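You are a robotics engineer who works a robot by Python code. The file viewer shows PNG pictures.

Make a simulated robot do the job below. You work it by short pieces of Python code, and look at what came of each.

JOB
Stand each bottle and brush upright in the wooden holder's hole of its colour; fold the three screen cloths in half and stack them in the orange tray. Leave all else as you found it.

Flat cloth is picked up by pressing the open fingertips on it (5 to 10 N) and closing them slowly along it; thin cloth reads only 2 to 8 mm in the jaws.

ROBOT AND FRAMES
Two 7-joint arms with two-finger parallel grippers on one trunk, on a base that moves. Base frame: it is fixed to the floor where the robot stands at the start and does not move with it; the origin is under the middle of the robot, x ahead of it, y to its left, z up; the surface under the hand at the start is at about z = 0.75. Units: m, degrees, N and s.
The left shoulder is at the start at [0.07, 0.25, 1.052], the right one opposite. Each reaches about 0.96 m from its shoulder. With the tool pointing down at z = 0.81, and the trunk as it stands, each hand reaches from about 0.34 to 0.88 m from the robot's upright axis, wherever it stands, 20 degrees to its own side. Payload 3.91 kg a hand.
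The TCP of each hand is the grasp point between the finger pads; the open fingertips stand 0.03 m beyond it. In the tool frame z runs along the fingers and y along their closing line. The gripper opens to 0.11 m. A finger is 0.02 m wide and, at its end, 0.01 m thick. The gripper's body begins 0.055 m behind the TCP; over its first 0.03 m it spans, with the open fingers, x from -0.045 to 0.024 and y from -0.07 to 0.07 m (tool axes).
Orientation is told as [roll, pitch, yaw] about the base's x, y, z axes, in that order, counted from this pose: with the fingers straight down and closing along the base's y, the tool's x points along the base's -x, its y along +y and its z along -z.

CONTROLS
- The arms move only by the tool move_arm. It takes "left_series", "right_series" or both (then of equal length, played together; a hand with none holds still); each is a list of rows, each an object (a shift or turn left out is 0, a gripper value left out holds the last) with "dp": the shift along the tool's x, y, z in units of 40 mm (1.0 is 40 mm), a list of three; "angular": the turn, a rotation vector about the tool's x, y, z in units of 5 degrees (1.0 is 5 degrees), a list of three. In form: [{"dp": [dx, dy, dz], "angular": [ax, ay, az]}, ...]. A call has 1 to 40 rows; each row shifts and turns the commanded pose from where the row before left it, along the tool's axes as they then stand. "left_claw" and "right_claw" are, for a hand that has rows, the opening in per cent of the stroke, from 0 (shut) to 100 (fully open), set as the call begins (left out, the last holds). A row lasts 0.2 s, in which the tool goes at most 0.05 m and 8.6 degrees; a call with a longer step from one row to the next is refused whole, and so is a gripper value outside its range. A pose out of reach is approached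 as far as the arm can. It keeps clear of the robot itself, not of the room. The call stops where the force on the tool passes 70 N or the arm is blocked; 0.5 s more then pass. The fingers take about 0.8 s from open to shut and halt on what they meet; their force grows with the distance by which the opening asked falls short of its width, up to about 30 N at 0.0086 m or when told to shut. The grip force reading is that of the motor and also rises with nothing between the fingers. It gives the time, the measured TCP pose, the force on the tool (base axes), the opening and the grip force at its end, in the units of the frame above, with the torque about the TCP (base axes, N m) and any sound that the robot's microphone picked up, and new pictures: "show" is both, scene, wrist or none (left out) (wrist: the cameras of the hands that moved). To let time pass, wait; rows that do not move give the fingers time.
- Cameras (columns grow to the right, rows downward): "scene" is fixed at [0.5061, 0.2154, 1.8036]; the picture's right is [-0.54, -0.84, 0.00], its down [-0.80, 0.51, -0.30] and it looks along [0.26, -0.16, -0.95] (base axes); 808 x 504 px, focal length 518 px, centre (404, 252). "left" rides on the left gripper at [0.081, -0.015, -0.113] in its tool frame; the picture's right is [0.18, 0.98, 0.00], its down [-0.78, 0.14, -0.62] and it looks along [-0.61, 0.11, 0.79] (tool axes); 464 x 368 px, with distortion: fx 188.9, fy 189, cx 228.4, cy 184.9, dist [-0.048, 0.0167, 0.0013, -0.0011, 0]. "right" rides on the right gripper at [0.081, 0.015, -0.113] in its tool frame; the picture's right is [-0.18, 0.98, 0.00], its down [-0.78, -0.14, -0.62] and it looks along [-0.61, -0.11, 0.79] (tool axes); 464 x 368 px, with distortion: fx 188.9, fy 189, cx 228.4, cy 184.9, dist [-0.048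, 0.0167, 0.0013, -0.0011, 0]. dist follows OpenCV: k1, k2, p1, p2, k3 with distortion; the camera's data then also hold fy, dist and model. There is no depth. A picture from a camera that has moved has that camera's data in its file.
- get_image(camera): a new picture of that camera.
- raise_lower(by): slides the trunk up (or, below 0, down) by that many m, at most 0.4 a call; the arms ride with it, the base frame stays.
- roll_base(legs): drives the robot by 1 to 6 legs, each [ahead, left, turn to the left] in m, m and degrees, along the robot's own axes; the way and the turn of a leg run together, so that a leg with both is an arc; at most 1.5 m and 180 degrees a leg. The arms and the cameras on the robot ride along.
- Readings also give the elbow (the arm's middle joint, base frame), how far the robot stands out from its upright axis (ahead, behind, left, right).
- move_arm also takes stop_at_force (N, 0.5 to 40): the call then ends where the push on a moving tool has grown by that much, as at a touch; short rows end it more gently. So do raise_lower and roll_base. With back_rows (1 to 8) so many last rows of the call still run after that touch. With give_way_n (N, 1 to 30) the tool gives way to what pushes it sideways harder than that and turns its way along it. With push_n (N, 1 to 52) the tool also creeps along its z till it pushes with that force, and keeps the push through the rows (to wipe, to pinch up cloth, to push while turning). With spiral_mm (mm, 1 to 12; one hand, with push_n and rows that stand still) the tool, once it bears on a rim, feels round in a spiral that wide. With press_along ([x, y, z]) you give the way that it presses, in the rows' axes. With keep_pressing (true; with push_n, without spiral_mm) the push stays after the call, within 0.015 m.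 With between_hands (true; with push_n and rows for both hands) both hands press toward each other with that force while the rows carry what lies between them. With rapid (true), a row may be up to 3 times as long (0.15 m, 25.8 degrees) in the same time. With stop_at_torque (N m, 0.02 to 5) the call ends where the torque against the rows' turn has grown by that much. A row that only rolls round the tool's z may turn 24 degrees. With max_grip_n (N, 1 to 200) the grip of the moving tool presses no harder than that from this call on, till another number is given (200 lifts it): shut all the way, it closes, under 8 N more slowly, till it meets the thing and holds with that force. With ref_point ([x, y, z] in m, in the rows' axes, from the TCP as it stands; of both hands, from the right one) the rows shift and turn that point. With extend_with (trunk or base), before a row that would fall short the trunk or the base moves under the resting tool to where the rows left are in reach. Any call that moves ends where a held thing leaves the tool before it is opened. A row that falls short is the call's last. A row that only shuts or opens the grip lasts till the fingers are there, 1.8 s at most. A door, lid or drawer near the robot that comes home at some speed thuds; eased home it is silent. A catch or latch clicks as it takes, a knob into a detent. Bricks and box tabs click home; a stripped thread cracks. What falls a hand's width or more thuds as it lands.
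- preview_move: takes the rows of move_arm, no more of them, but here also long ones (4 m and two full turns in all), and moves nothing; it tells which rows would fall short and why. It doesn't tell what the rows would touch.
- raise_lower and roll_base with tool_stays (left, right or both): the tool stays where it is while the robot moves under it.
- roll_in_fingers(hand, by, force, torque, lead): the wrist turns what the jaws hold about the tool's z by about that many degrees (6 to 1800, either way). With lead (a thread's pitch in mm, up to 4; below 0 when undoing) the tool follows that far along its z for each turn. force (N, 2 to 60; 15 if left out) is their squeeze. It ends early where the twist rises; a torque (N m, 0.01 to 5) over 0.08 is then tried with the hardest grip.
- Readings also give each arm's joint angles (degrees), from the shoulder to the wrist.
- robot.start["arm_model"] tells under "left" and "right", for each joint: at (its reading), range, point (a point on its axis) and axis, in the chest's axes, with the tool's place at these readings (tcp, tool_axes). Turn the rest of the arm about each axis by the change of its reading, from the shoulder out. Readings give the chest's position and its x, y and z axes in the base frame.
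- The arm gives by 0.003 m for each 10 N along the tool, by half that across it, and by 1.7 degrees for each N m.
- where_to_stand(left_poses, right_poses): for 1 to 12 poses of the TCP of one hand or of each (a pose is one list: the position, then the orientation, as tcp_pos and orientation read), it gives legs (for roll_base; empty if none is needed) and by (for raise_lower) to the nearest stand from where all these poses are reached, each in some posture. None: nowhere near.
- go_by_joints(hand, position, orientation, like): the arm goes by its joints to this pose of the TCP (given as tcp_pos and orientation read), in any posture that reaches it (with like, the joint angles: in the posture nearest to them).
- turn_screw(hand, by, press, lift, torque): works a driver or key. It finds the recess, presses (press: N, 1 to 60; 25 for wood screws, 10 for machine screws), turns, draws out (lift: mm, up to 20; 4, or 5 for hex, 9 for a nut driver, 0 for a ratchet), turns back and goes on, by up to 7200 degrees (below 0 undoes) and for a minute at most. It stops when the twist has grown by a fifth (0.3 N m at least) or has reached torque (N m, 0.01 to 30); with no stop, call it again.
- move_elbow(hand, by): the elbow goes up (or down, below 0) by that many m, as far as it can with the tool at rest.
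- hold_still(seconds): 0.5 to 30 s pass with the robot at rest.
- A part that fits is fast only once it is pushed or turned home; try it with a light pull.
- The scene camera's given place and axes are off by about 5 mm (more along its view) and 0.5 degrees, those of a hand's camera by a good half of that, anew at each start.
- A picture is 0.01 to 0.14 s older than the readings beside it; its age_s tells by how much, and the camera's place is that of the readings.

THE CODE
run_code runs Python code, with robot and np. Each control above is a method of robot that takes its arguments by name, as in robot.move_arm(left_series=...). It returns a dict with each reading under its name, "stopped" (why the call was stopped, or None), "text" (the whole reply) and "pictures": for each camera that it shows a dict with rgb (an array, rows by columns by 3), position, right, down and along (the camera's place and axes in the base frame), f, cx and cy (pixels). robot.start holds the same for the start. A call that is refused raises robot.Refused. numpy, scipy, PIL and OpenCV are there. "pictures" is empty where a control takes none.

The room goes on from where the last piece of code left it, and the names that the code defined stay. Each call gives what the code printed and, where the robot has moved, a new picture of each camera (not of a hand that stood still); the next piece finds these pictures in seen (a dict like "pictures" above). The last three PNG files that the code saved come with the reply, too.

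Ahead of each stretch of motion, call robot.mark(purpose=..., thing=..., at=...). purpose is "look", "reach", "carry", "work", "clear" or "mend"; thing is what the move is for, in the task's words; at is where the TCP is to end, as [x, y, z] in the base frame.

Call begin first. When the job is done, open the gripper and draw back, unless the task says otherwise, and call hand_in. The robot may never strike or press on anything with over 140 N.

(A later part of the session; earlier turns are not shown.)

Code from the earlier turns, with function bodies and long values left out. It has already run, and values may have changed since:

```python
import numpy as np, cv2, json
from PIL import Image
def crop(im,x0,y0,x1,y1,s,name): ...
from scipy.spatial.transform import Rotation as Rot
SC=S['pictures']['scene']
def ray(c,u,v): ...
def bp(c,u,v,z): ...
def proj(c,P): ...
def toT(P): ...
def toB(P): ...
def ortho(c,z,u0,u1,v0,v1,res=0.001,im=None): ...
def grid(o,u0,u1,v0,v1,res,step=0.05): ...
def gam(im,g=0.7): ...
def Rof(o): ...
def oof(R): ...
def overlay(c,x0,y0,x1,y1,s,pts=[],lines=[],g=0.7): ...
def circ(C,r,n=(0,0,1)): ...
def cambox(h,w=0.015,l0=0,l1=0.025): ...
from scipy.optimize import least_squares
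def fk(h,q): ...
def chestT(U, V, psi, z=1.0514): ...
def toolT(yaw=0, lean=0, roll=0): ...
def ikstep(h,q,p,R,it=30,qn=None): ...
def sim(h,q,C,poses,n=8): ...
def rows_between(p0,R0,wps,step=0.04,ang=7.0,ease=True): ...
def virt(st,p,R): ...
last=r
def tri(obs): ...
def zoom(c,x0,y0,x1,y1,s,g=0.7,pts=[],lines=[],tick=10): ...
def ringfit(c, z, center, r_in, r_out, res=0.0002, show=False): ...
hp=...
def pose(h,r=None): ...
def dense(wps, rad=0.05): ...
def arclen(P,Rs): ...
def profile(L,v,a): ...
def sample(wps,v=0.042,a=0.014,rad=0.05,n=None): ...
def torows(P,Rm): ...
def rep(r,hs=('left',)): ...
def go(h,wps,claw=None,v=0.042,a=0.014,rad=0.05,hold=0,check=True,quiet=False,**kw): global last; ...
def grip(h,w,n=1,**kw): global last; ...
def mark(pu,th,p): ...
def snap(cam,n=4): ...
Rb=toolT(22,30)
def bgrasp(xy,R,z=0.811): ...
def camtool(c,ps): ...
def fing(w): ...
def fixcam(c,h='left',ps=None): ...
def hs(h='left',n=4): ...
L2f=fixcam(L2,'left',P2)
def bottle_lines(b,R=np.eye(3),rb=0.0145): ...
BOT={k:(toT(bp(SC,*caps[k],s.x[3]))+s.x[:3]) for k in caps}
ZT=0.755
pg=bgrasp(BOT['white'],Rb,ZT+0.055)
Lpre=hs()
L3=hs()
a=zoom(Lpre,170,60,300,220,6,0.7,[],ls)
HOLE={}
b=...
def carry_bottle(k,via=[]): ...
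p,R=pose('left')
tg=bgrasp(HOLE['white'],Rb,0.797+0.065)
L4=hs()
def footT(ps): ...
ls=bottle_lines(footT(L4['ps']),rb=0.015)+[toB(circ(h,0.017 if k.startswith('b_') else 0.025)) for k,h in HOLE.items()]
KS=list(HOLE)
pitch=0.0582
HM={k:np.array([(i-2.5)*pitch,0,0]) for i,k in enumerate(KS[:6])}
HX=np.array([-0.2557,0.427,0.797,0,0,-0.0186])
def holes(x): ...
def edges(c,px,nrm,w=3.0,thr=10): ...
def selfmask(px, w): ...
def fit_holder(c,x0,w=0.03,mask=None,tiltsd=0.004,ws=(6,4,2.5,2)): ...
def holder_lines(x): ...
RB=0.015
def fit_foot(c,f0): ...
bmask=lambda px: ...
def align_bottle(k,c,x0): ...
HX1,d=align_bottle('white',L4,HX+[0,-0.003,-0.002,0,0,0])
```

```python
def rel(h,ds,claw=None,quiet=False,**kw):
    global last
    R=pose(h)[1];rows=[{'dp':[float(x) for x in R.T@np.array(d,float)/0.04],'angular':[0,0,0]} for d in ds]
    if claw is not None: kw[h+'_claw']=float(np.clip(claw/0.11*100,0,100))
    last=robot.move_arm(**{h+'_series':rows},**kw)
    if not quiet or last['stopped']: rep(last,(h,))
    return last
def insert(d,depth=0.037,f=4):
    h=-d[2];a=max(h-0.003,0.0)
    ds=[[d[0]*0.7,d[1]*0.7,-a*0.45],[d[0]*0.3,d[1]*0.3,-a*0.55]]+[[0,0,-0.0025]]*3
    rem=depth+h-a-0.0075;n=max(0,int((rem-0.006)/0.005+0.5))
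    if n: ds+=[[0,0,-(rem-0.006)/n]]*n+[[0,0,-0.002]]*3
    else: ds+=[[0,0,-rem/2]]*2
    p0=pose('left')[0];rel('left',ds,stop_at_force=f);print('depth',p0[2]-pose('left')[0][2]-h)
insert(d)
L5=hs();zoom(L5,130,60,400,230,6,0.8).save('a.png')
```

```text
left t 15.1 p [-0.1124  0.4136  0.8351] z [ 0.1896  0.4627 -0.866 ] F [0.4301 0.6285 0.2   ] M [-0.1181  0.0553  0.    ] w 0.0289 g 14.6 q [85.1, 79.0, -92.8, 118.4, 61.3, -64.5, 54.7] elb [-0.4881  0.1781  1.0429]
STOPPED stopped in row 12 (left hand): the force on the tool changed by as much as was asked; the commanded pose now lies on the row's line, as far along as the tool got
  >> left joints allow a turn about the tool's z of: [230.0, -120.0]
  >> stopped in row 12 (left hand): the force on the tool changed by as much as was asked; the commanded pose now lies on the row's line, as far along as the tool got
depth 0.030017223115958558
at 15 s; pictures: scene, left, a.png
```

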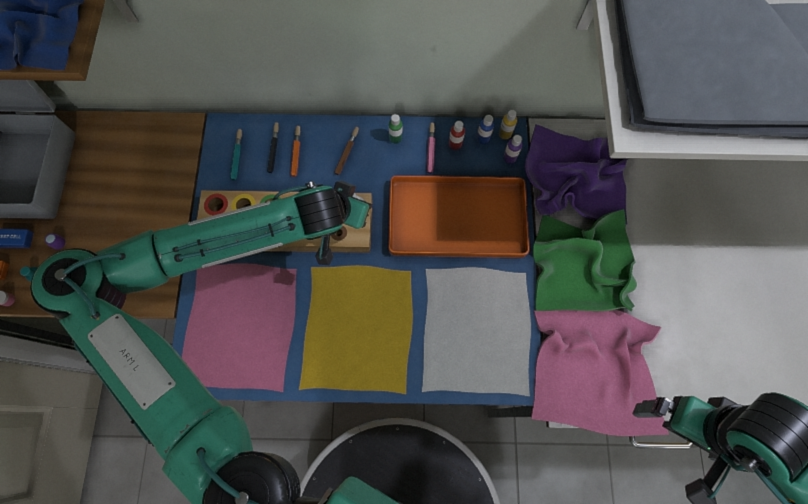

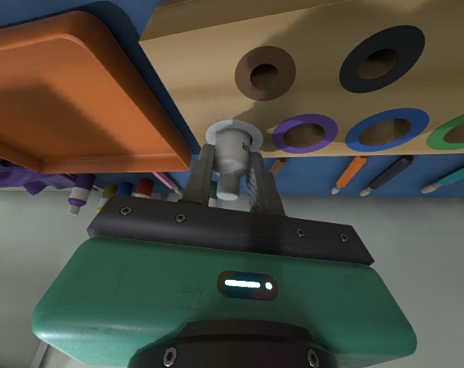

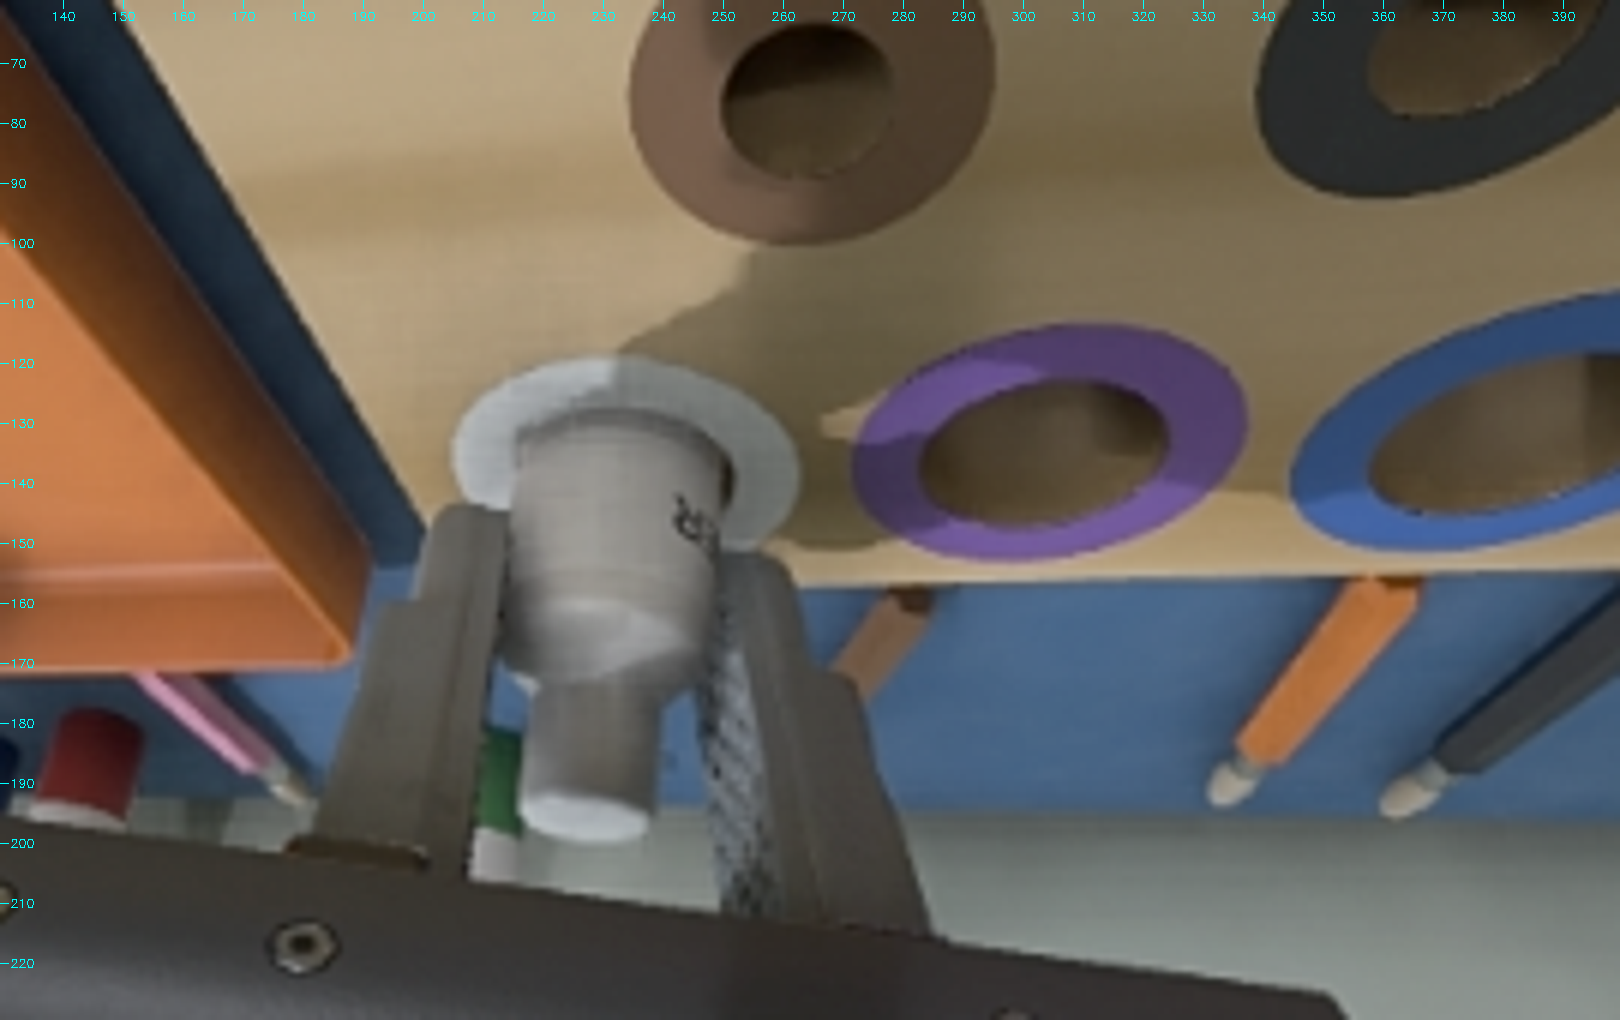

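```python
def release_to_bottle(prev,k,R=Rb,w=0.048):
    p,R0=pose('left')
    mark('clear',prev+' bottle',p+[0,-0.01,0.06])
    grip('left',w)
    pg=bgrasp(BOT[k],R,ZT+0.054)
    mark('reach',k+' bottle',pg)
    go('left',[(p+[-0.004,-0.012,0.085],R0,0.035),(pg+[-0.008,-0.025,0.09],R,0.04),(pg,R)])
    c=hs();f0=footT(c['ps']);f,n,e=fit_foot(c,np.r_[BOT[k][:2],ZT]);print('foot vs hand',f-f0,n,e)
    zoom(c,170,60,300,220,5,0.7,[],bottle_lines(f,rb=RB)).save('b.png')
    return f-f0
off=release_to_bottle('white','purple')
```

```text
left t 15.7 p [-0.1124  0.4136  0.8349] z [ 0.189   0.4613 -0.8669] F [ 0.4073  0.8509 -0.2   ] M [-0.1043  0.0523  0.    ] w 0.0479 g 0.0 q [85.1, 79.0, -92.8, 118.4, 61.4, -64.5, 54.7] elb [-0.4881  0.1781  1.0429]
  >> left_mean force: [0.48, -0.86, -0.13]
  >> right_mean force: [0.02, 0.12, 0.24]
  >> left joints allow a turn about the tool's z of: [230.0, -120.0]
left t 19.6 p [0.2282 0.5508 0.8301] z [ 0.1897  0.4675 -0.8634] F [0.016  0.7209 0.    ] M [-0.0913  0.0131 -0.03  ] w 0.0479 g 0.0 q [85.4, 24.7, -89.7, 61.2, 64.0, -65.7, 50.5] elb [-0.1418  0.2949  1.021 ]
  >> left joints allow a turn about the tool's z of: [220.0, -130.0]
foot vs hand [ 0.0003  0.0035 -0.0011] 39 0.35743745267979865
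at 20 s; pictures: scene, left, b.png
```

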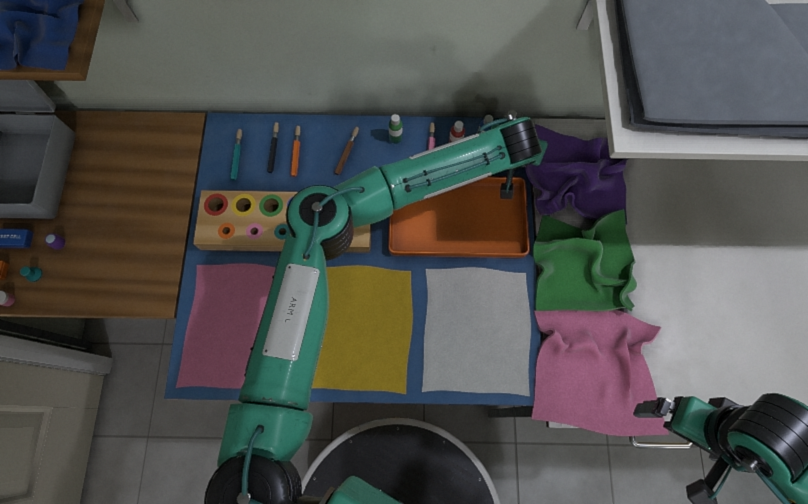

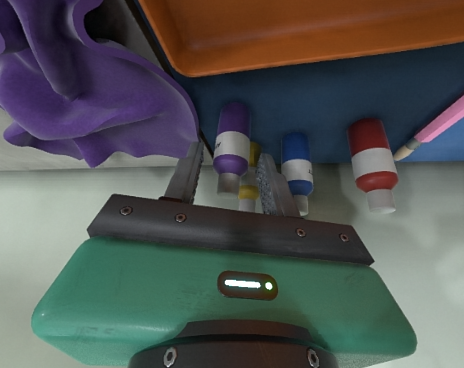

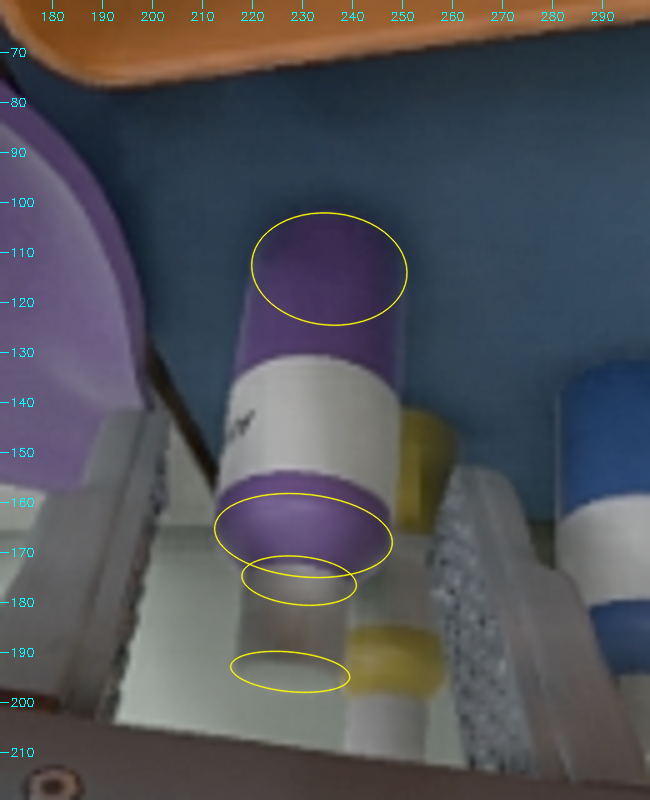

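```python
FH=0.055
def footT(ps): return ps[0]+0.022*ps[1][:,2]-[0,0,FH]
def grab_carry(k,off,via=[]):
    global FH,HX1
    grip('left',0,max_grip_n=14)
    assert 0.026<last['left_gripper_width']<0.032
    p,R=pose('left');FH=(p+0.022*R[:,2])[2]-ZT
    h=holes(HX1)[0][k]
    tg=bgrasp(h-off*[0.7,0.7,0],Rb,h[2]+0.012+FH)
    mark('carry',k+' bottle',tg-[0,0,0.042])
    go('left',[(p+[0,-0.005,0.065],R,0.03)]+via+[(tg+[0.035,0.06,0.02],Rb,0.04),(tg,Rb)])
    c=hs();HX1,d=align_bottle(k,c,HX1)
    return d
d=grab_carry('purple',off)
```

```text
left t 21.1 p [0.2277 0.551  0.8298] z [ 0.1915  0.4651 -0.8643] F [0.3081 1.3802 0.5   ] M [-0.0659  0.0292 -0.02  ] w 0.0289 g 11.2 q [85.3, 24.8, -89.5, 61.2, 64.1, -65.6, 50.3] elb [-0.1431  0.2952  1.0199]
  >> left_mean force: [0.54, -0.5, 0.22]
  >> right_mean force: [-0.11, 0.22, 0.27]
  >> left joints allow a turn about the tool's z of: [220.0, -130.0]
left t 24.9 p [-0.1719  0.4141  0.8788] z [ 0.1902  0.4641 -0.8652] F [ 0.5145  0.6821 -0.4   ] M [-0.1012  0.0661  0.    ] w 0.0289 g 12.0 q [84.3, 87.6, -85.3, 119.5, 68.7, -66.5, 44.4] elb [-0.526   0.1313  1.0501]
  >> left joints allow a turn about the tool's z of: [210.0, -120.0]
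holder [-0.2544  0.4271  0.7912  0.0043  0.0012 -0.0197] 629 0.37 foot off [0.0012 0.0027 0.    ] 48 0.17 d [-0.0006 -0.0016 -0.0129]
at 25 s; pictures: scene, left, a.png
```

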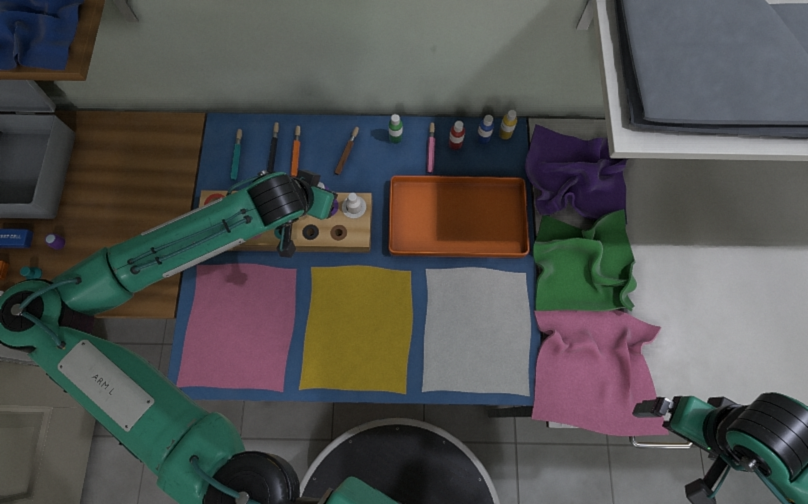

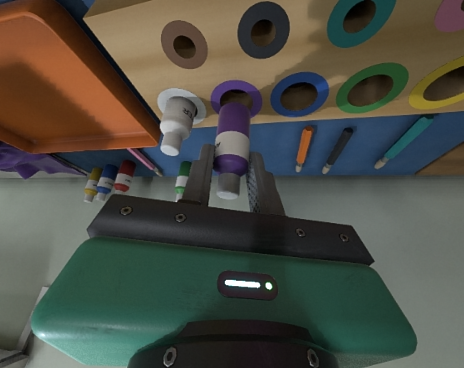

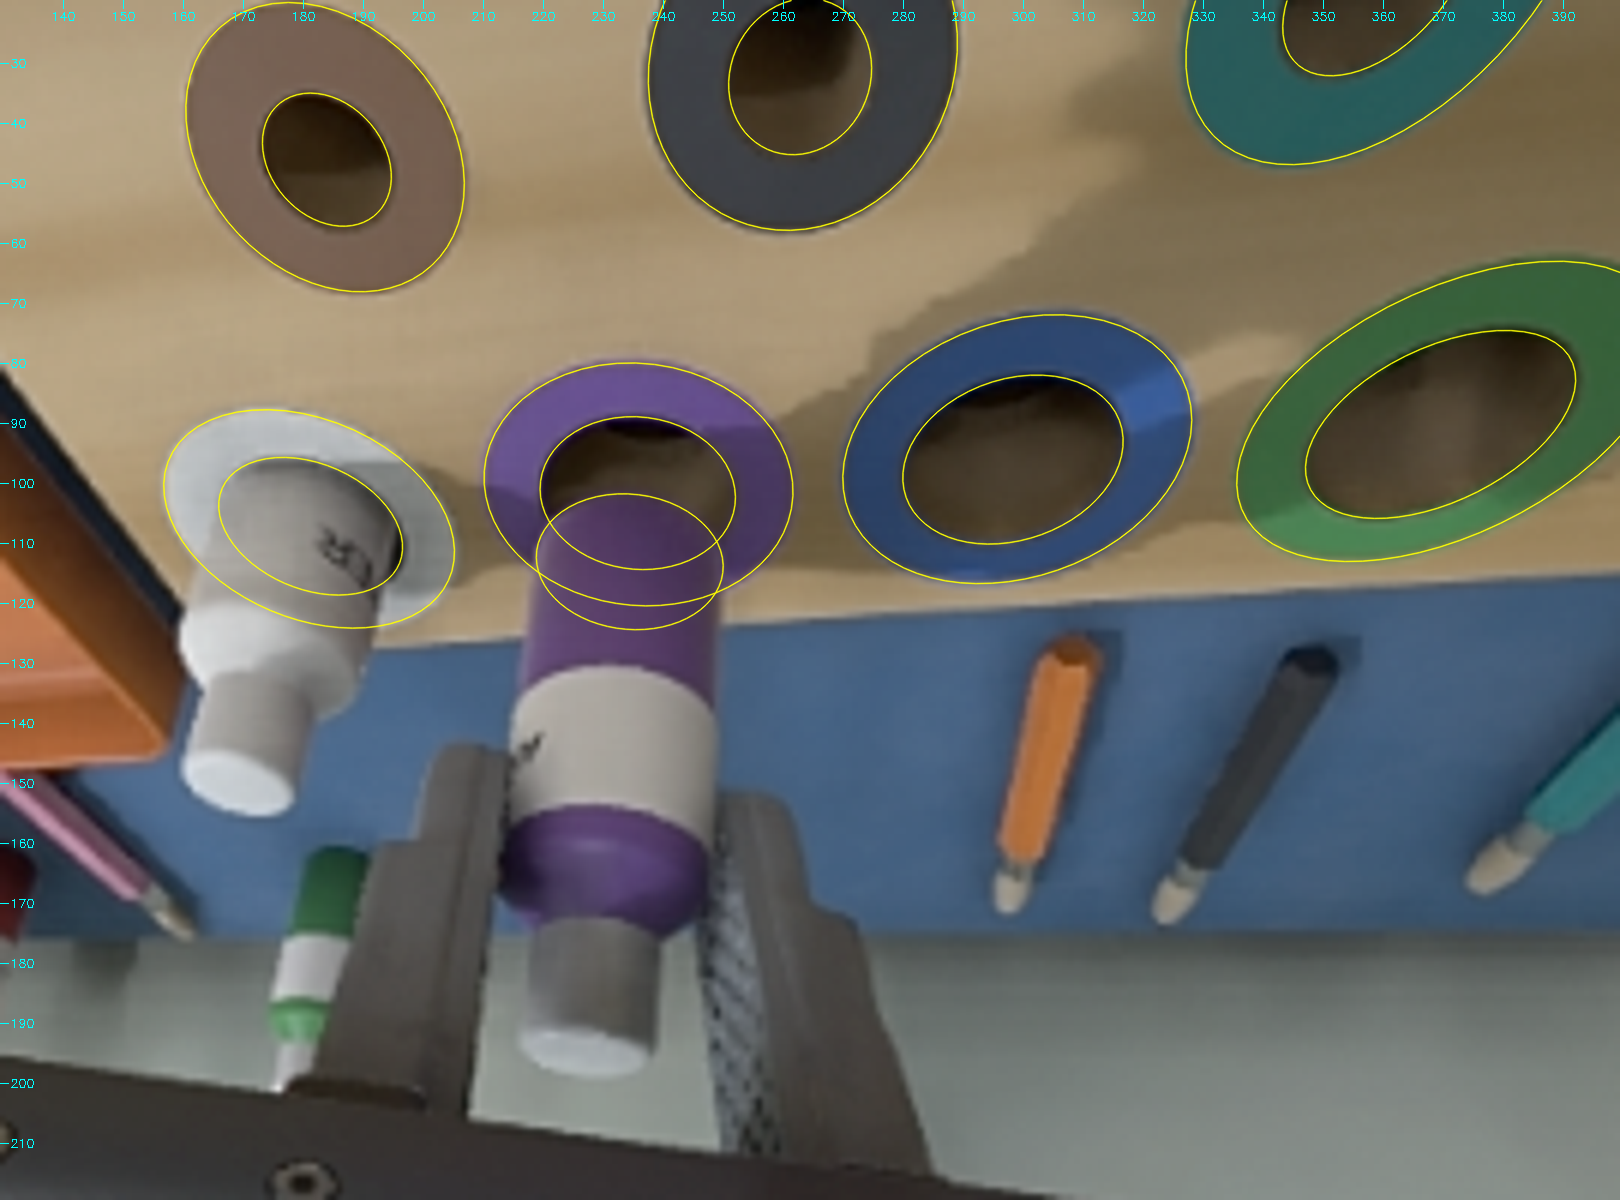

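```python
def seat(d):
    p0=pose('left')[0];insert(d,0.032);dep=p0[2]-pose('left')[0][2]+d[2]
    assert dep>0.026,dep
seat(d)
off=release_to_bottle('purple','red',w=0.045)
```

```text
left t 28.2 p [-0.1725  0.4124  0.8365] z [ 0.1907  0.4655 -0.8643] F [0.3537 0.9354 0.6   ] M [-0.1181  0.0553  0.    ] w 0.0289 g 11.8 q [79.8, 87.4, -87.7, 119.3, 64.0, -61.2, 47.0] elb [-0.5259  0.1329  1.0459]
STOPPED stopped in row 12 (left hand): the force on the tool changed by as much as was asked; the commanded pose now lies on the row's line, as far along as the tool got
  >> left joints allow a turn about the tool's z of: [220.0, -120.0]
  >> stopped in row 12 (left hand): the force on the tool changed by as much as was asked; the commanded pose now lies on the row's line, as far along as the tool got
depth 0.029384643780747566
left t 28.7 p [-0.1726  0.4123  0.8363] z [ 0.1902  0.4641 -0.8652] F [0.3229 0.7973 0.1   ] M [-0.1127  0.0469 -0.01  ] w 0.0448 g 0.1 q [79.8, 87.4, -87.7, 119.2, 64.1, -61.2, 47.0] elb [-0.5259  0.1329  1.0459]
  >> left_mean force: [0.63, -0.76, 0.36]
  >> right_mean force: [-0.09, 0.26, 0.06]
  >> left joints allow a turn about the tool's z of: [220.0, -120.0]
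left t 32.5 p [0.106  0.587  0.8272] z [ 0.1902  0.4641 -0.8652] F [ 0.3229  0.7973 -0.2   ] M [-0.0882  0.0269  0.    ] w 0.0448 g 0.1 q [81.9, 39.1, -84.0, 69.6, 63.7, -65.3, 43.1] elb [-0.2441  0.2952  1.0059]
  >> left joints allow a turn about the tool's z of: [220.0, -190.0]
foot vs hand [ 0.0005 -0.0003  0.0026] 47 0.24601387534390537
at 33 s; pictures: scene, left, b.png
```

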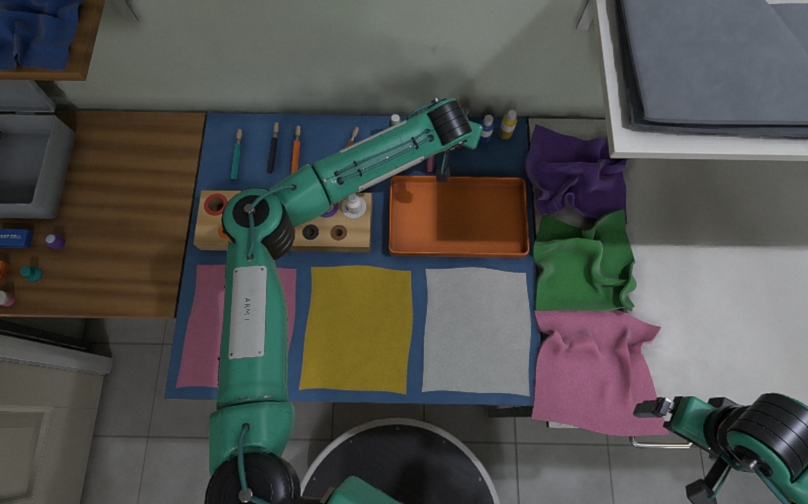

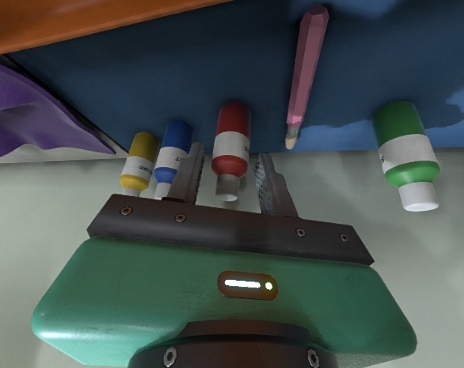

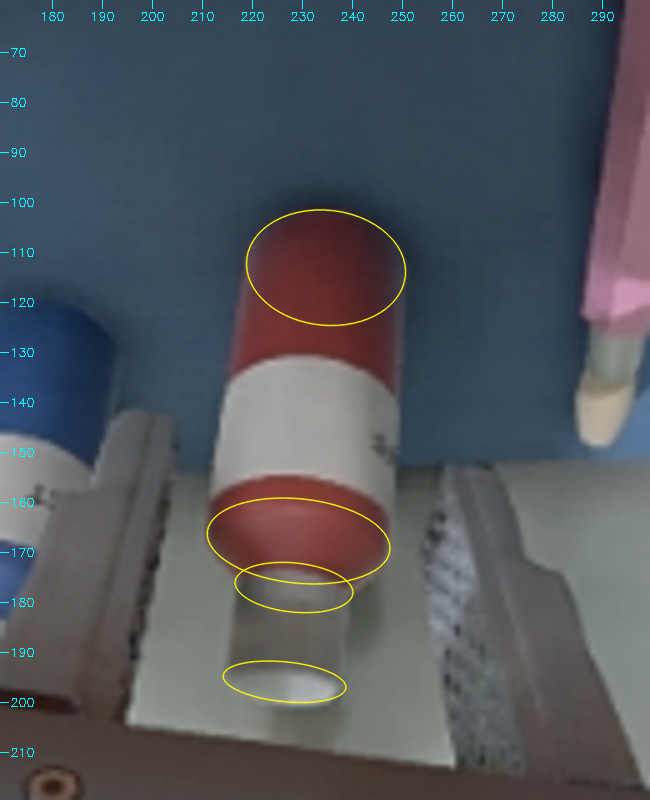

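```python
d=grab_carry('red',off,via=[(np.array([0.03,0.515,0.90]),Rb,0.06)])
```

```text
left t 34.1 p [0.106  0.5874 0.8269] z [ 0.1844  0.4615 -0.8678] F [-0.2064  0.6981  0.4   ] M [-0.0513  0.0622  0.    ] w 0.0289 g 15.0 q [81.9, 38.9, -84.0, 69.2, 63.8, -65.6, 42.7] elb [-0.2416  0.2953  1.0058]
  >> left_mean force: [0.37, -0.57, -0.03]
  >> right_mean force: [0.11, 0.24, 0.2]
  >> left joints allow a turn about the tool's z of: [220.0, -190.0]
left t 38.6 p [-0.4039  0.4186  0.8739] z [ 0.1842  0.4632 -0.8669] F [ 0.5989  0.7357 -0.6   ] M [-0.0843  0.0768  0.01  ] w 0.0289 g 14.4 q [82.8, 110.1, -87.2, 107.0, 87.9, -55.6, 6.1] elb [-0.5894 -0.0097  1.069 ]
  >> left joints allow a turn about the tool's z of: [170.0, -160.0]
holder [-0.2537  0.4257  0.7902  0.0045  0.005  -0.0136] 815 0.24 foot off [-0.0002 -0.0001  0.    ] 46 0.17 d [ 0.0009 -0.0009 -0.0111]
at 39 s; pictures: scene, left, a.png
```

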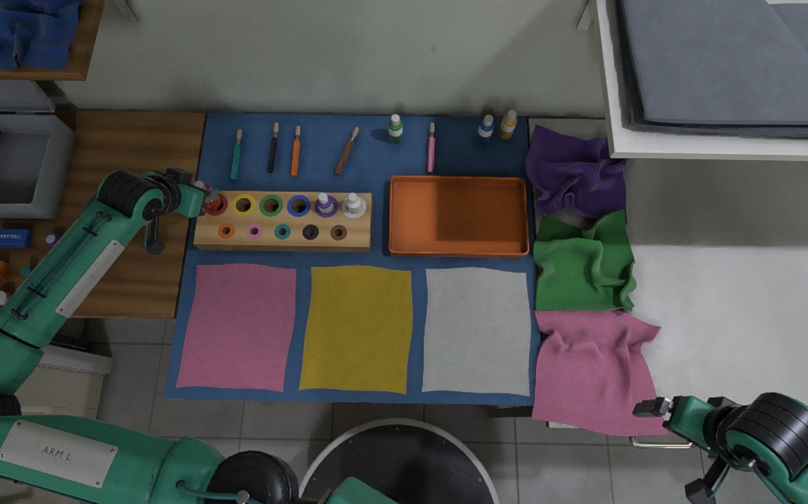

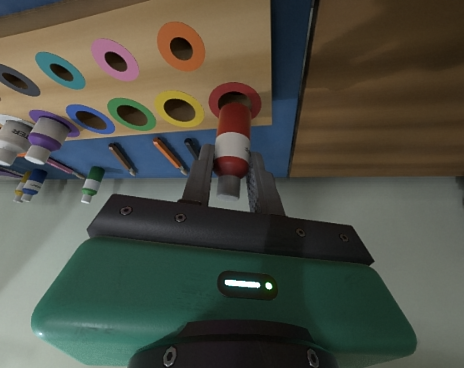

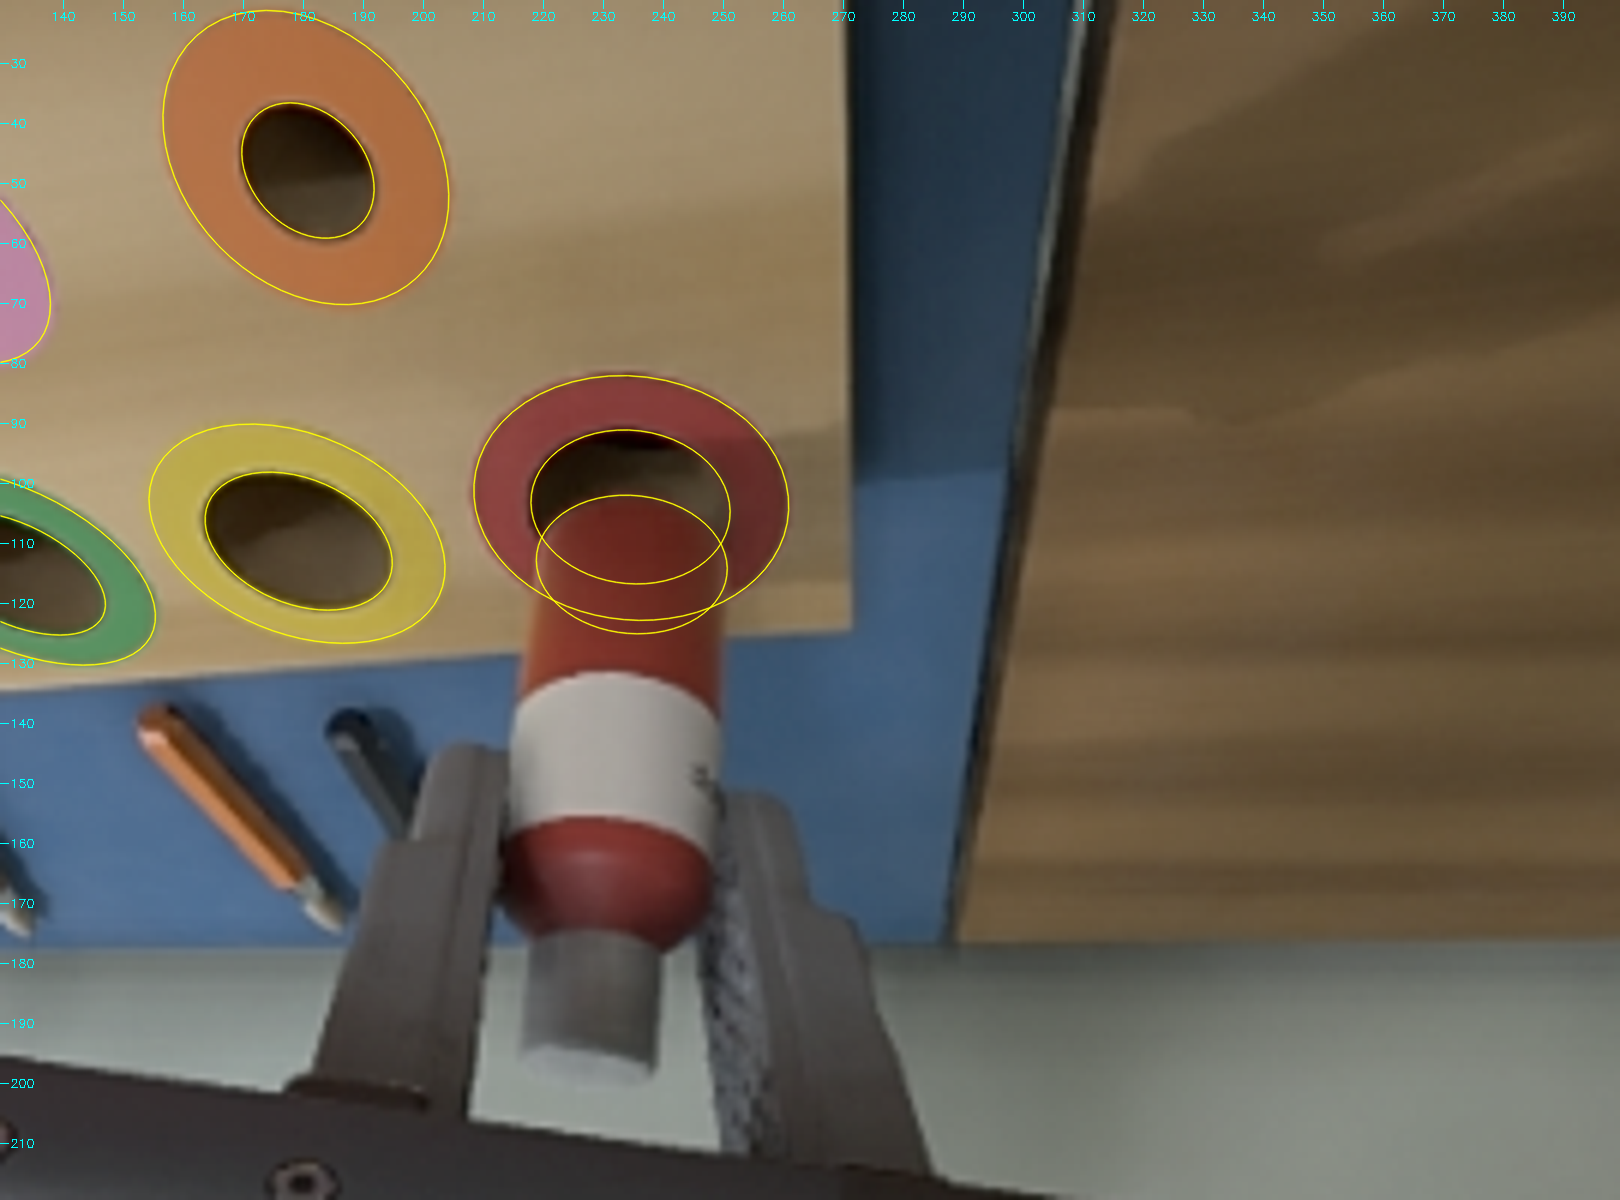

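```python
PICS=[L2f,L4,hs()]
seat(d)
off=release_to_bottle('red','green',w=0.045)
PICS.append(hs())
```

```text
left t 41.4 p [-0.4029  0.4173  0.8329] z [ 0.1851  0.4678 -0.8643] F [0.3161 1.7407 2.2   ] M [-0.0076  0.0307 -0.03  ] w 0.0289 g 14.0 q [80.3, 109.4, -91.8, 106.8, 86.0, -48.5, 7.2] elb [-0.5875 -0.0049  1.0722]
  >> left joints allow a turn about the tool's z of: [180.0, -160.0]
depth 0.029868347358499414
left t 42.0 p [-0.4025  0.4175  0.8309] z [ 0.1853  0.466  -0.8651] F [0.4837 0.5441 0.    ] M [-0.082   0.0545  0.01  ] w 0.0448 g 0.0 q [80.3, 109.4, -92.0, 106.8, 85.9, -48.3, 7.3] elb [-0.588  -0.0039  1.0719]
  >> left_mean force: [0.55, -0.83, 0.64]
  >> right_mean force: [0.01, 0.12, 0.18]
  >> left joints allow a turn about the tool's z of: [180.0, -160.0]
left t 45.6 p [-0.0298  0.6028  0.8289] z [ 0.1918  0.4634 -0.8651] F [ 0.3537  0.9354 -0.3   ] M [-0.1073  0.0384  0.    ] w 0.0448 g 0.0 q [78.5, 54.4, -80.4, 76.9, 67.1, -62.8, 34.4] elb [-0.348   0.2691  1.007 ]
  >> left joints allow a turn about the tool's z of: [210.0, -140.0]
foot vs hand [ 0.0003 -0.0013 -0.0021] 39 0.5134130980707627
at 46 s; pictures: scene, left, b.png
```

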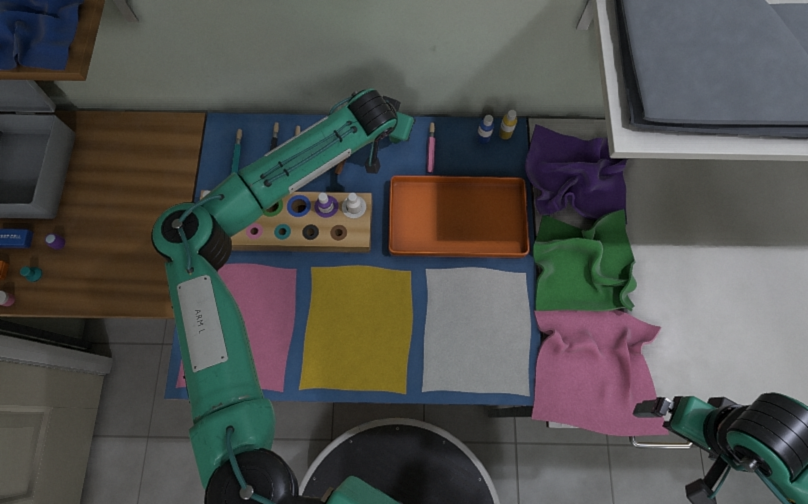

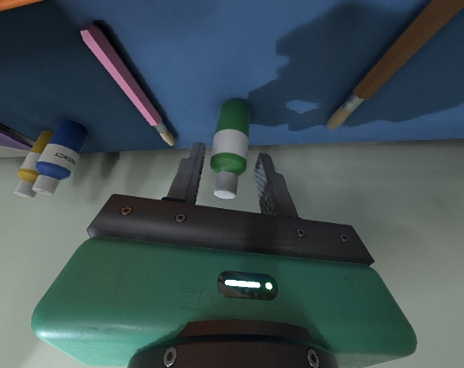

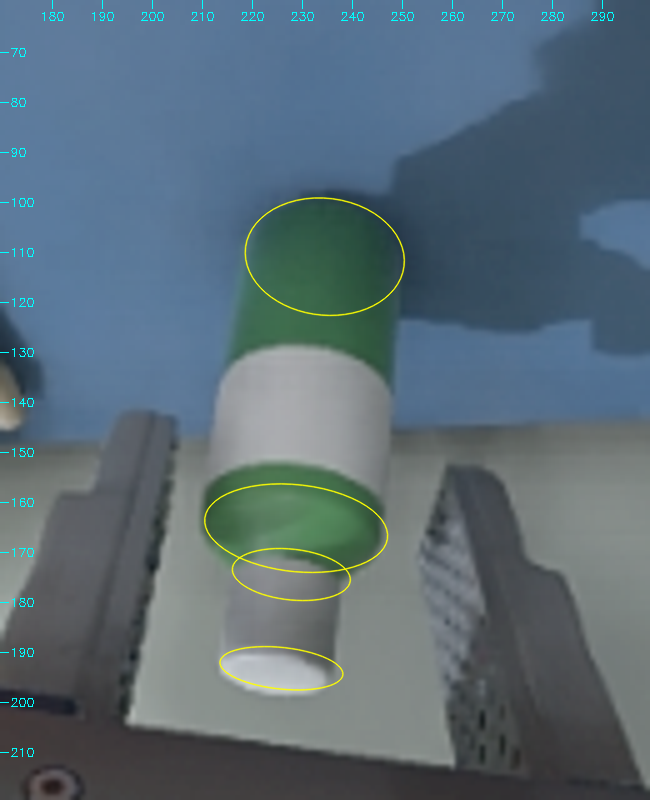

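```python
d=grab_carry('green',off)
PICS.append(hs())
```

```text
left t 47.0 p [-0.0291  0.6023  0.8297] z [ 0.1899  0.4658 -0.8643] F [0.4609 0.7665 0.    ] M [-0.1012  0.0661  0.    ] w 0.0289 g 14.1 q [78.5, 54.4, -80.3, 77.0, 66.8, -62.9, 34.6] elb [-0.348   0.2691  1.007 ]
  >> left_mean force: [0.33, -0.71, -0.18]
  >> right_mean force: [-0.02, 0.25, 0.08]
  >> left joints allow a turn about the tool's z of: [210.0, -140.0]
left t 49.8 p [-0.2878  0.4159  0.8777] z [ 0.1906  0.4606 -0.8669] F [ 0.0468  0.859  -0.5   ] M [-0.1189  0.0193 -0.02  ] w 0.0289 g 13.8 q [77.7, 101.3, -80.9, 115.8, 77.9, -58.9, 27.0] elb [-0.5702  0.0499  1.067 ]
  >> left joints allow a turn about the tool's z of: [200.0, -140.0]
holder [-0.2541  0.4262  0.7908  0.0047  0.0035 -0.0156] 878 0.35 foot off [-0.0003 -0.0024  0.    ] 44 0.31 d [ 0.0007  0.003  -0.0121]
at 50 s; pictures: scene, left, a.png
```

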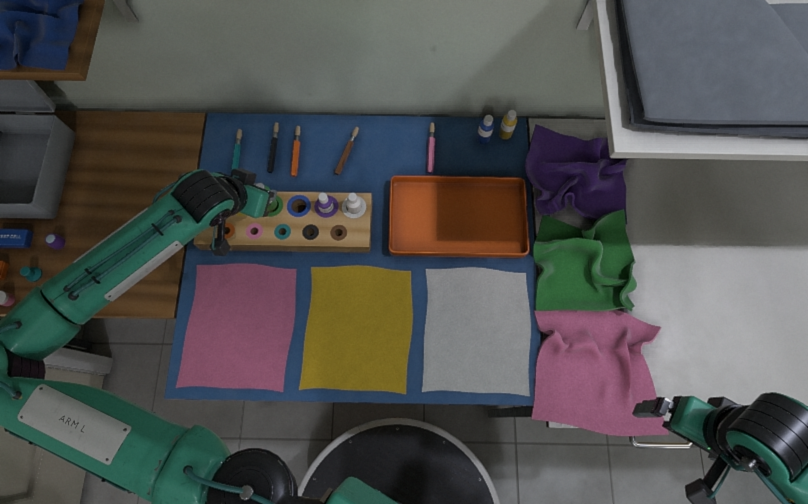

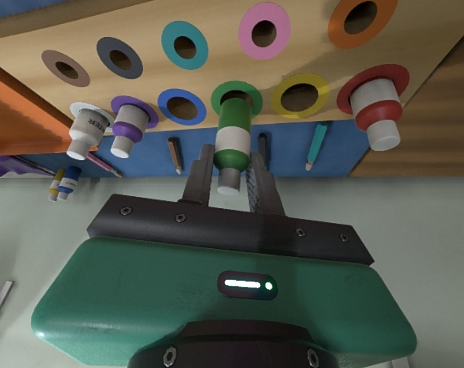

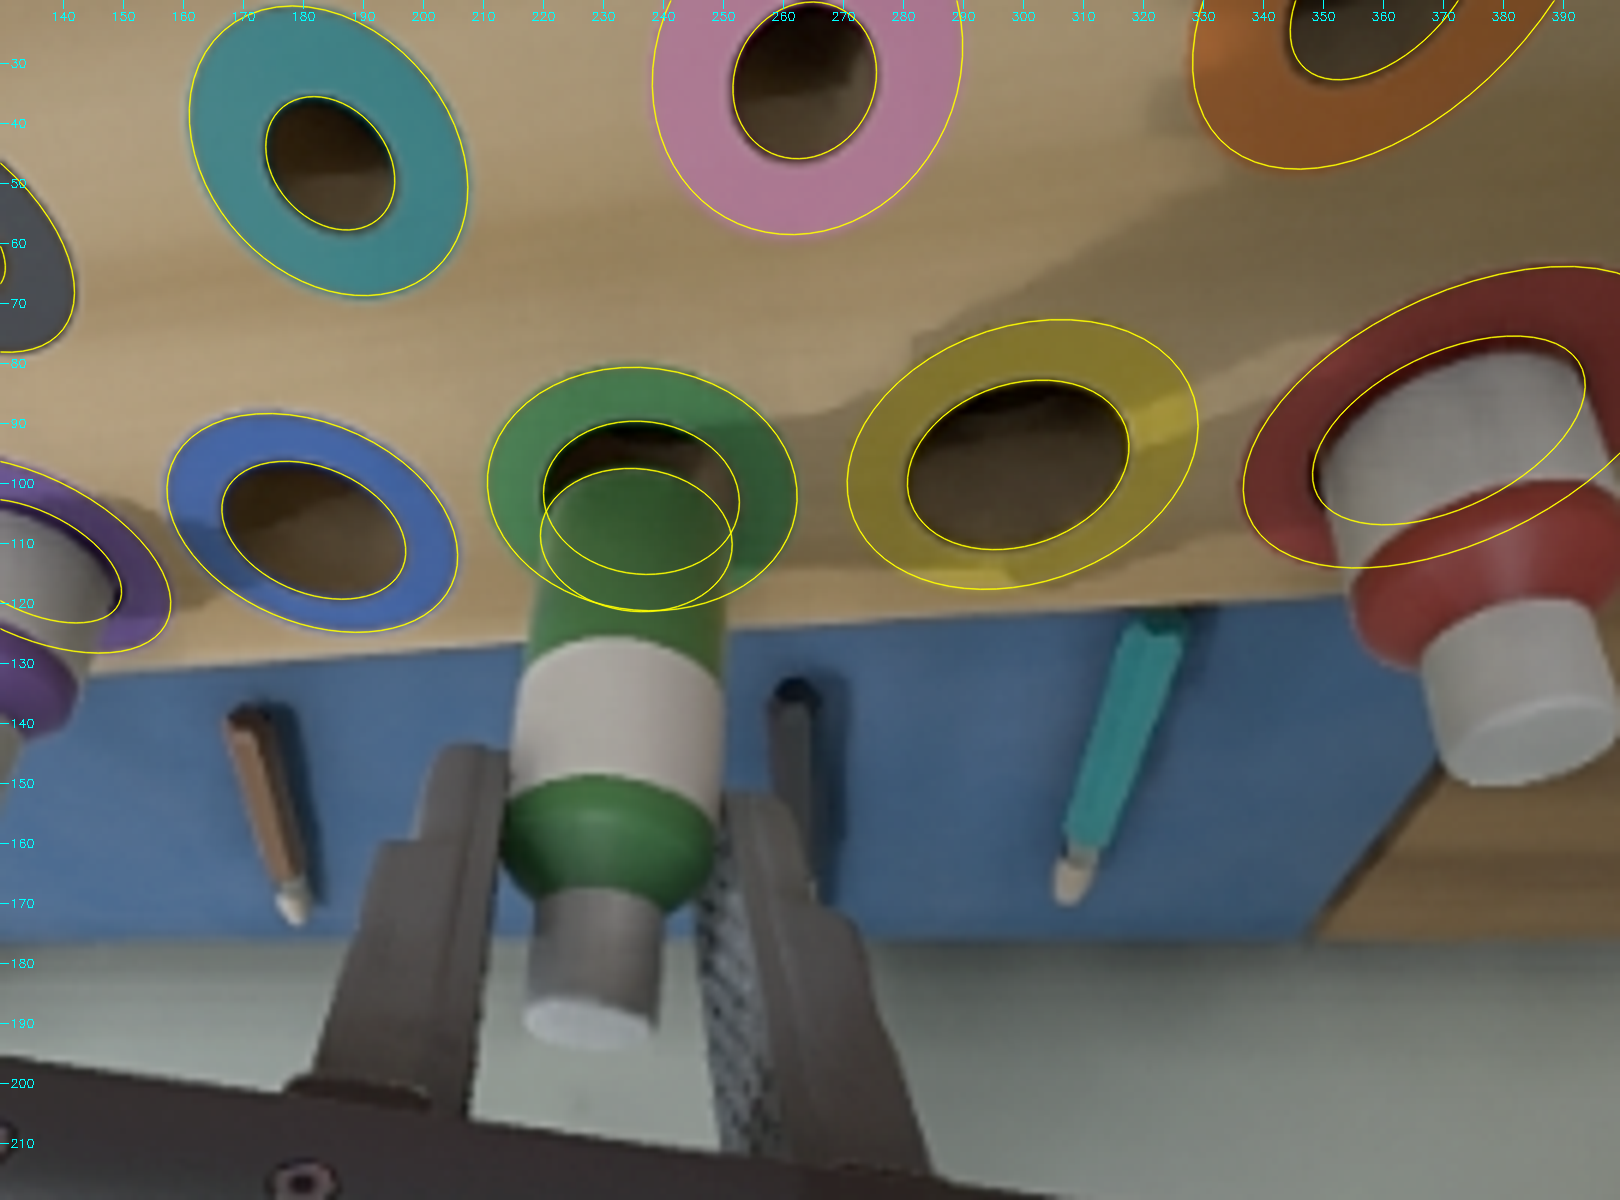

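```python
BP=np.array([0.0303,0.0545,0.0655,0.082,0.015,0.0152,0.009]) # label lo, label hi, cap base, top, r body, r label, r cap
def bpts(cam,f,bp_):
    z1,z2,z3,z4,rb,rl,rc=bp_;a=np.arctan2(*(cam[:2]-f[:2])[::-1]);D=np.linalg.norm(cam[:2]-f[:2]);P=[];T=[]
    for z,r,o in[(0,rb,0),(z1,rl,0),(z2,rl,0),(z3,rc,0),(z4,rc,np.pi)]:
        t=a+o+np.linspace(-1,1,16);P.append(f+np.stack([r*np.cos(t),r*np.sin(t),0*t+z],1));T.append(np.stack([-np.sin(t),np.cos(t),0*t],1))
    for za,zb,r in[(0.004,0.025,rb),(0.032,0.040,rl),(0.069,0.079,rc)]:
        for s in(-1,1):
            b=a+s*np.arccos(r/D);zz=np.linspace(za,zb,10);P.append(f+np.stack([0*zz+r*np.cos(b),0*zz+r*np.sin(b),zz],1));T.append(np.tile([0,0,1.],(10,1)))
    return np.vstack(P),np.vstack(T)
def bedges(c,f,bp_,ww):
    P,T=bpts(toT(c['position']),f,bp_);px=proj(c,toB(P));tn=proj(c,toB(P+1e-4*T))-px;tn/=np.linalg.norm(tn,axis=1)[:,None];nr=np.stack([-tn[:,1],tn[:,0]],1)
    e,ok=edges(c,px,nr,ww,6);return e,ok,nr
def fit_bottle(c,f0,ws=(6,3,2)):
    f=np.array(f0,float)
    for ww in ws:
        e,ok,nr=bedges(c,f,BP,ww)
        s=least_squares(lambda x:((proj(c,toB(bpts(toT(c['position']),x,BP)[0]))-e)*nr).sum(1)[ok],f,loss='soft_l1',f_scale=0.3);f=s.x
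    return f,ok.sum(),np.median(np.abs(s.fun))
# calibrate on red (held, seated well) and green (standing)
cs=[PICS[2],PICS[3]];fs=[fit_foot(PICS[2],PICS[2]['ps'][0]+0.022*PICS[2]['ps'][1][:,2]-[0,0,0.053])[0],np.r_[-0.0253,0.6117,ZT]]
for ww in(3,2,2):
    E=[bedges(c,f,BP,ww) for c,f in zip(cs,fs)]
    def F(x): return np.concatenate([((proj(c,toB(bpts(toT(c['position']),np.r_[x[7+2*i:9+2*i],fs[i][2]],x[:7])[0]))-E[i][0])*E[i][2]).sum(1)[E[i][1]] for i,c in enumerate(cs)])
    s=least_squares(F,np.r_[BP,fs[0][:2],fs[1][:2]],loss='soft_l1',f_scale=0.3);BP=s.x[:7];fs[0][:2]=s.x[7:9];fs[1][:2]=s.x[9:]
print(BP,np.median(np.abs(s.fun)))
for c in PICS[1:]:
    f0=c['ps'][0]+0.022*c['ps'][1][:,2]-[0,0,0.055];f,n,e=fit_bottle(c,f0);print(f-f0,n,e)
c=PICS[-1];print('d',holes(HX1)[0]['green']-f)
P,_=bpts(toT(c['position']),f,BP);zoom(c,200,85,270,205,10,0.8,list(toB(P))).save('a.png')
```

```text
[0.0327 0.0549 0.0677 0.0831 0.0144 0.015  0.0088] 0.15378535172933883
[-0.0003 -0.0001  0.0006] 127 0.21847352604121073
[-0.0006 -0.0005  0.0018] 133 0.15808831816522448
[ 0.0007 -0.0024  0.0003] 134 0.19968817868759575
[-0.0002 -0.001  -0.0036] 138 0.16978720827264354
d [ 0.0006  0.0016 -0.0091]
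at 50 s; pictures: a.png
```

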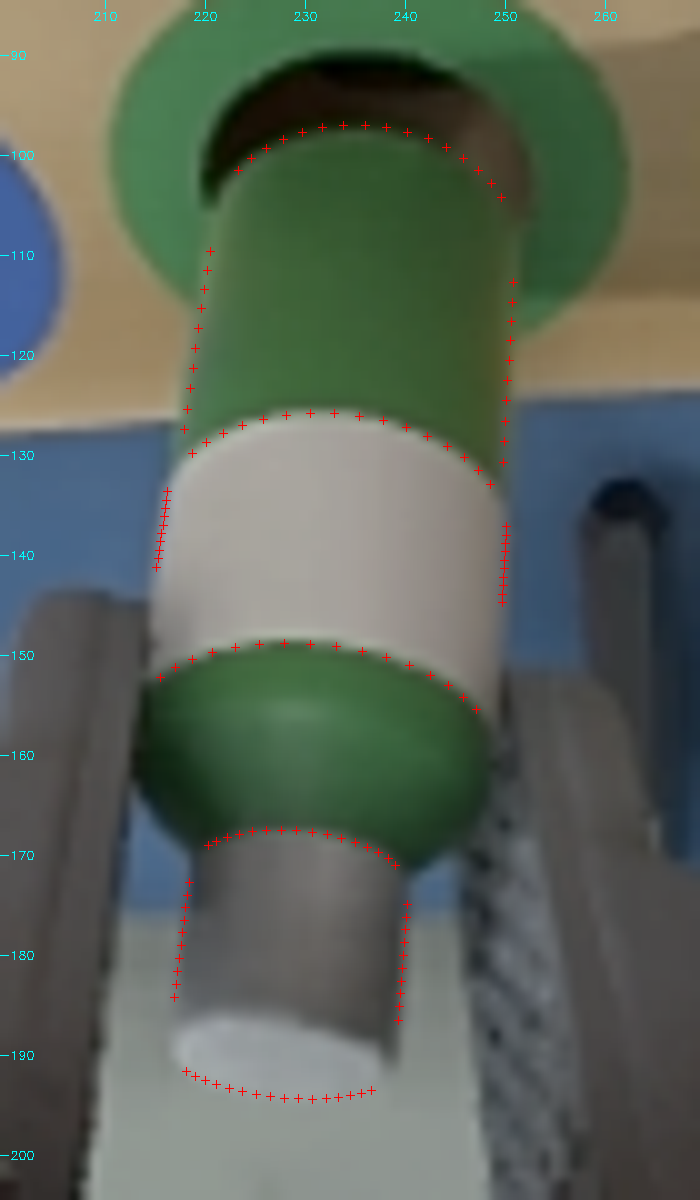

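```python
def align_bottle(k,c,x0):
    x,n,e=fit_holder(c,x0,0.029,bmask);f0=footT(c['ps']);f,n2,e2=fit_bottle(c,f0)
    f=f+[0.0002,0.0005,0];d=holes(x)[0][k]-f
    print('holder',x,n,round(e,2),'foot off',f-f0,n2,round(e2,2),'d',d)
    zoom(c,150,50,330,210,6,0.8,list(toB(bpts(toT(c['position']),f-[0.0002,0.0005,0],BP)[0]))[::2],holder_lines(x)).save('a.png')
    return x,d
seat(np.array([0.0003,0.0011,-0.009]))
off=release_to_bottle('green','blue',w=0.043)
```

```text
left t 53.0 p [-0.2864  0.4176  0.839 ] z [ 0.189   0.4613 -0.8669] F [0.2385 0.7437 0.8   ] M [-0.0552  0.0123 -0.02  ] w 0.0289 g 14.4 q [74.4, 100.3, -84.0, 115.1, 74.4, -53.2, 29.0] elb [-0.5673  0.0566  1.0681]
STOPPED stopped in row 12 (left hand): the force on the tool changed by as much as was asked; the commanded pose now lies on the row's line, as far along as the tool got
  >> left joints allow a turn about the tool's z of: [200.0, -140.0]
  >> stopped in row 12 (left hand): the force on the tool changed by as much as was asked; the commanded pose now lies on the row's line, as far along as the tool got
depth 0.029700000000000067
left t 53.6 p [-0.2866  0.4176  0.8386] z [ 0.1906  0.4606 -0.8669] F [ 0.0388  0.4985 -0.2   ] M [-0.0667 -0.0068 -0.02  ] w 0.0426 g 0.1 q [74.4, 100.3, -84.0, 115.1, 74.5, -53.2, 29.0] elb [-0.5673  0.0566  1.0681]
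  >> left_mean force: [0.38, -0.38, 0.28]
  >> right_mean force: [-0.03, 0.14, 0.21]
  >> left joints allow a turn about the tool's z of: [200.0, -140.0]
left t 58.3 p [0.1689 0.6022 0.827 ] z [ 0.1861  0.4657 -0.8652] F [ 0.2613  0.5213 -0.7   ] M [-0.033   0.0146  0.    ] w 0.0426 g 0.0 q [80.0, 28.4, -78.3, 56.8, 60.1, -66.7, 39.4] elb [-0.1701  0.2947  0.993 ]
  >> left joints allow a turn about the tool's z of: [210.0, -140.0]
foot vs hand [0.0017 0.0009 0.0027] 36 0.22603731418535167
at 58 s; pictures: scene, left, b.png
```

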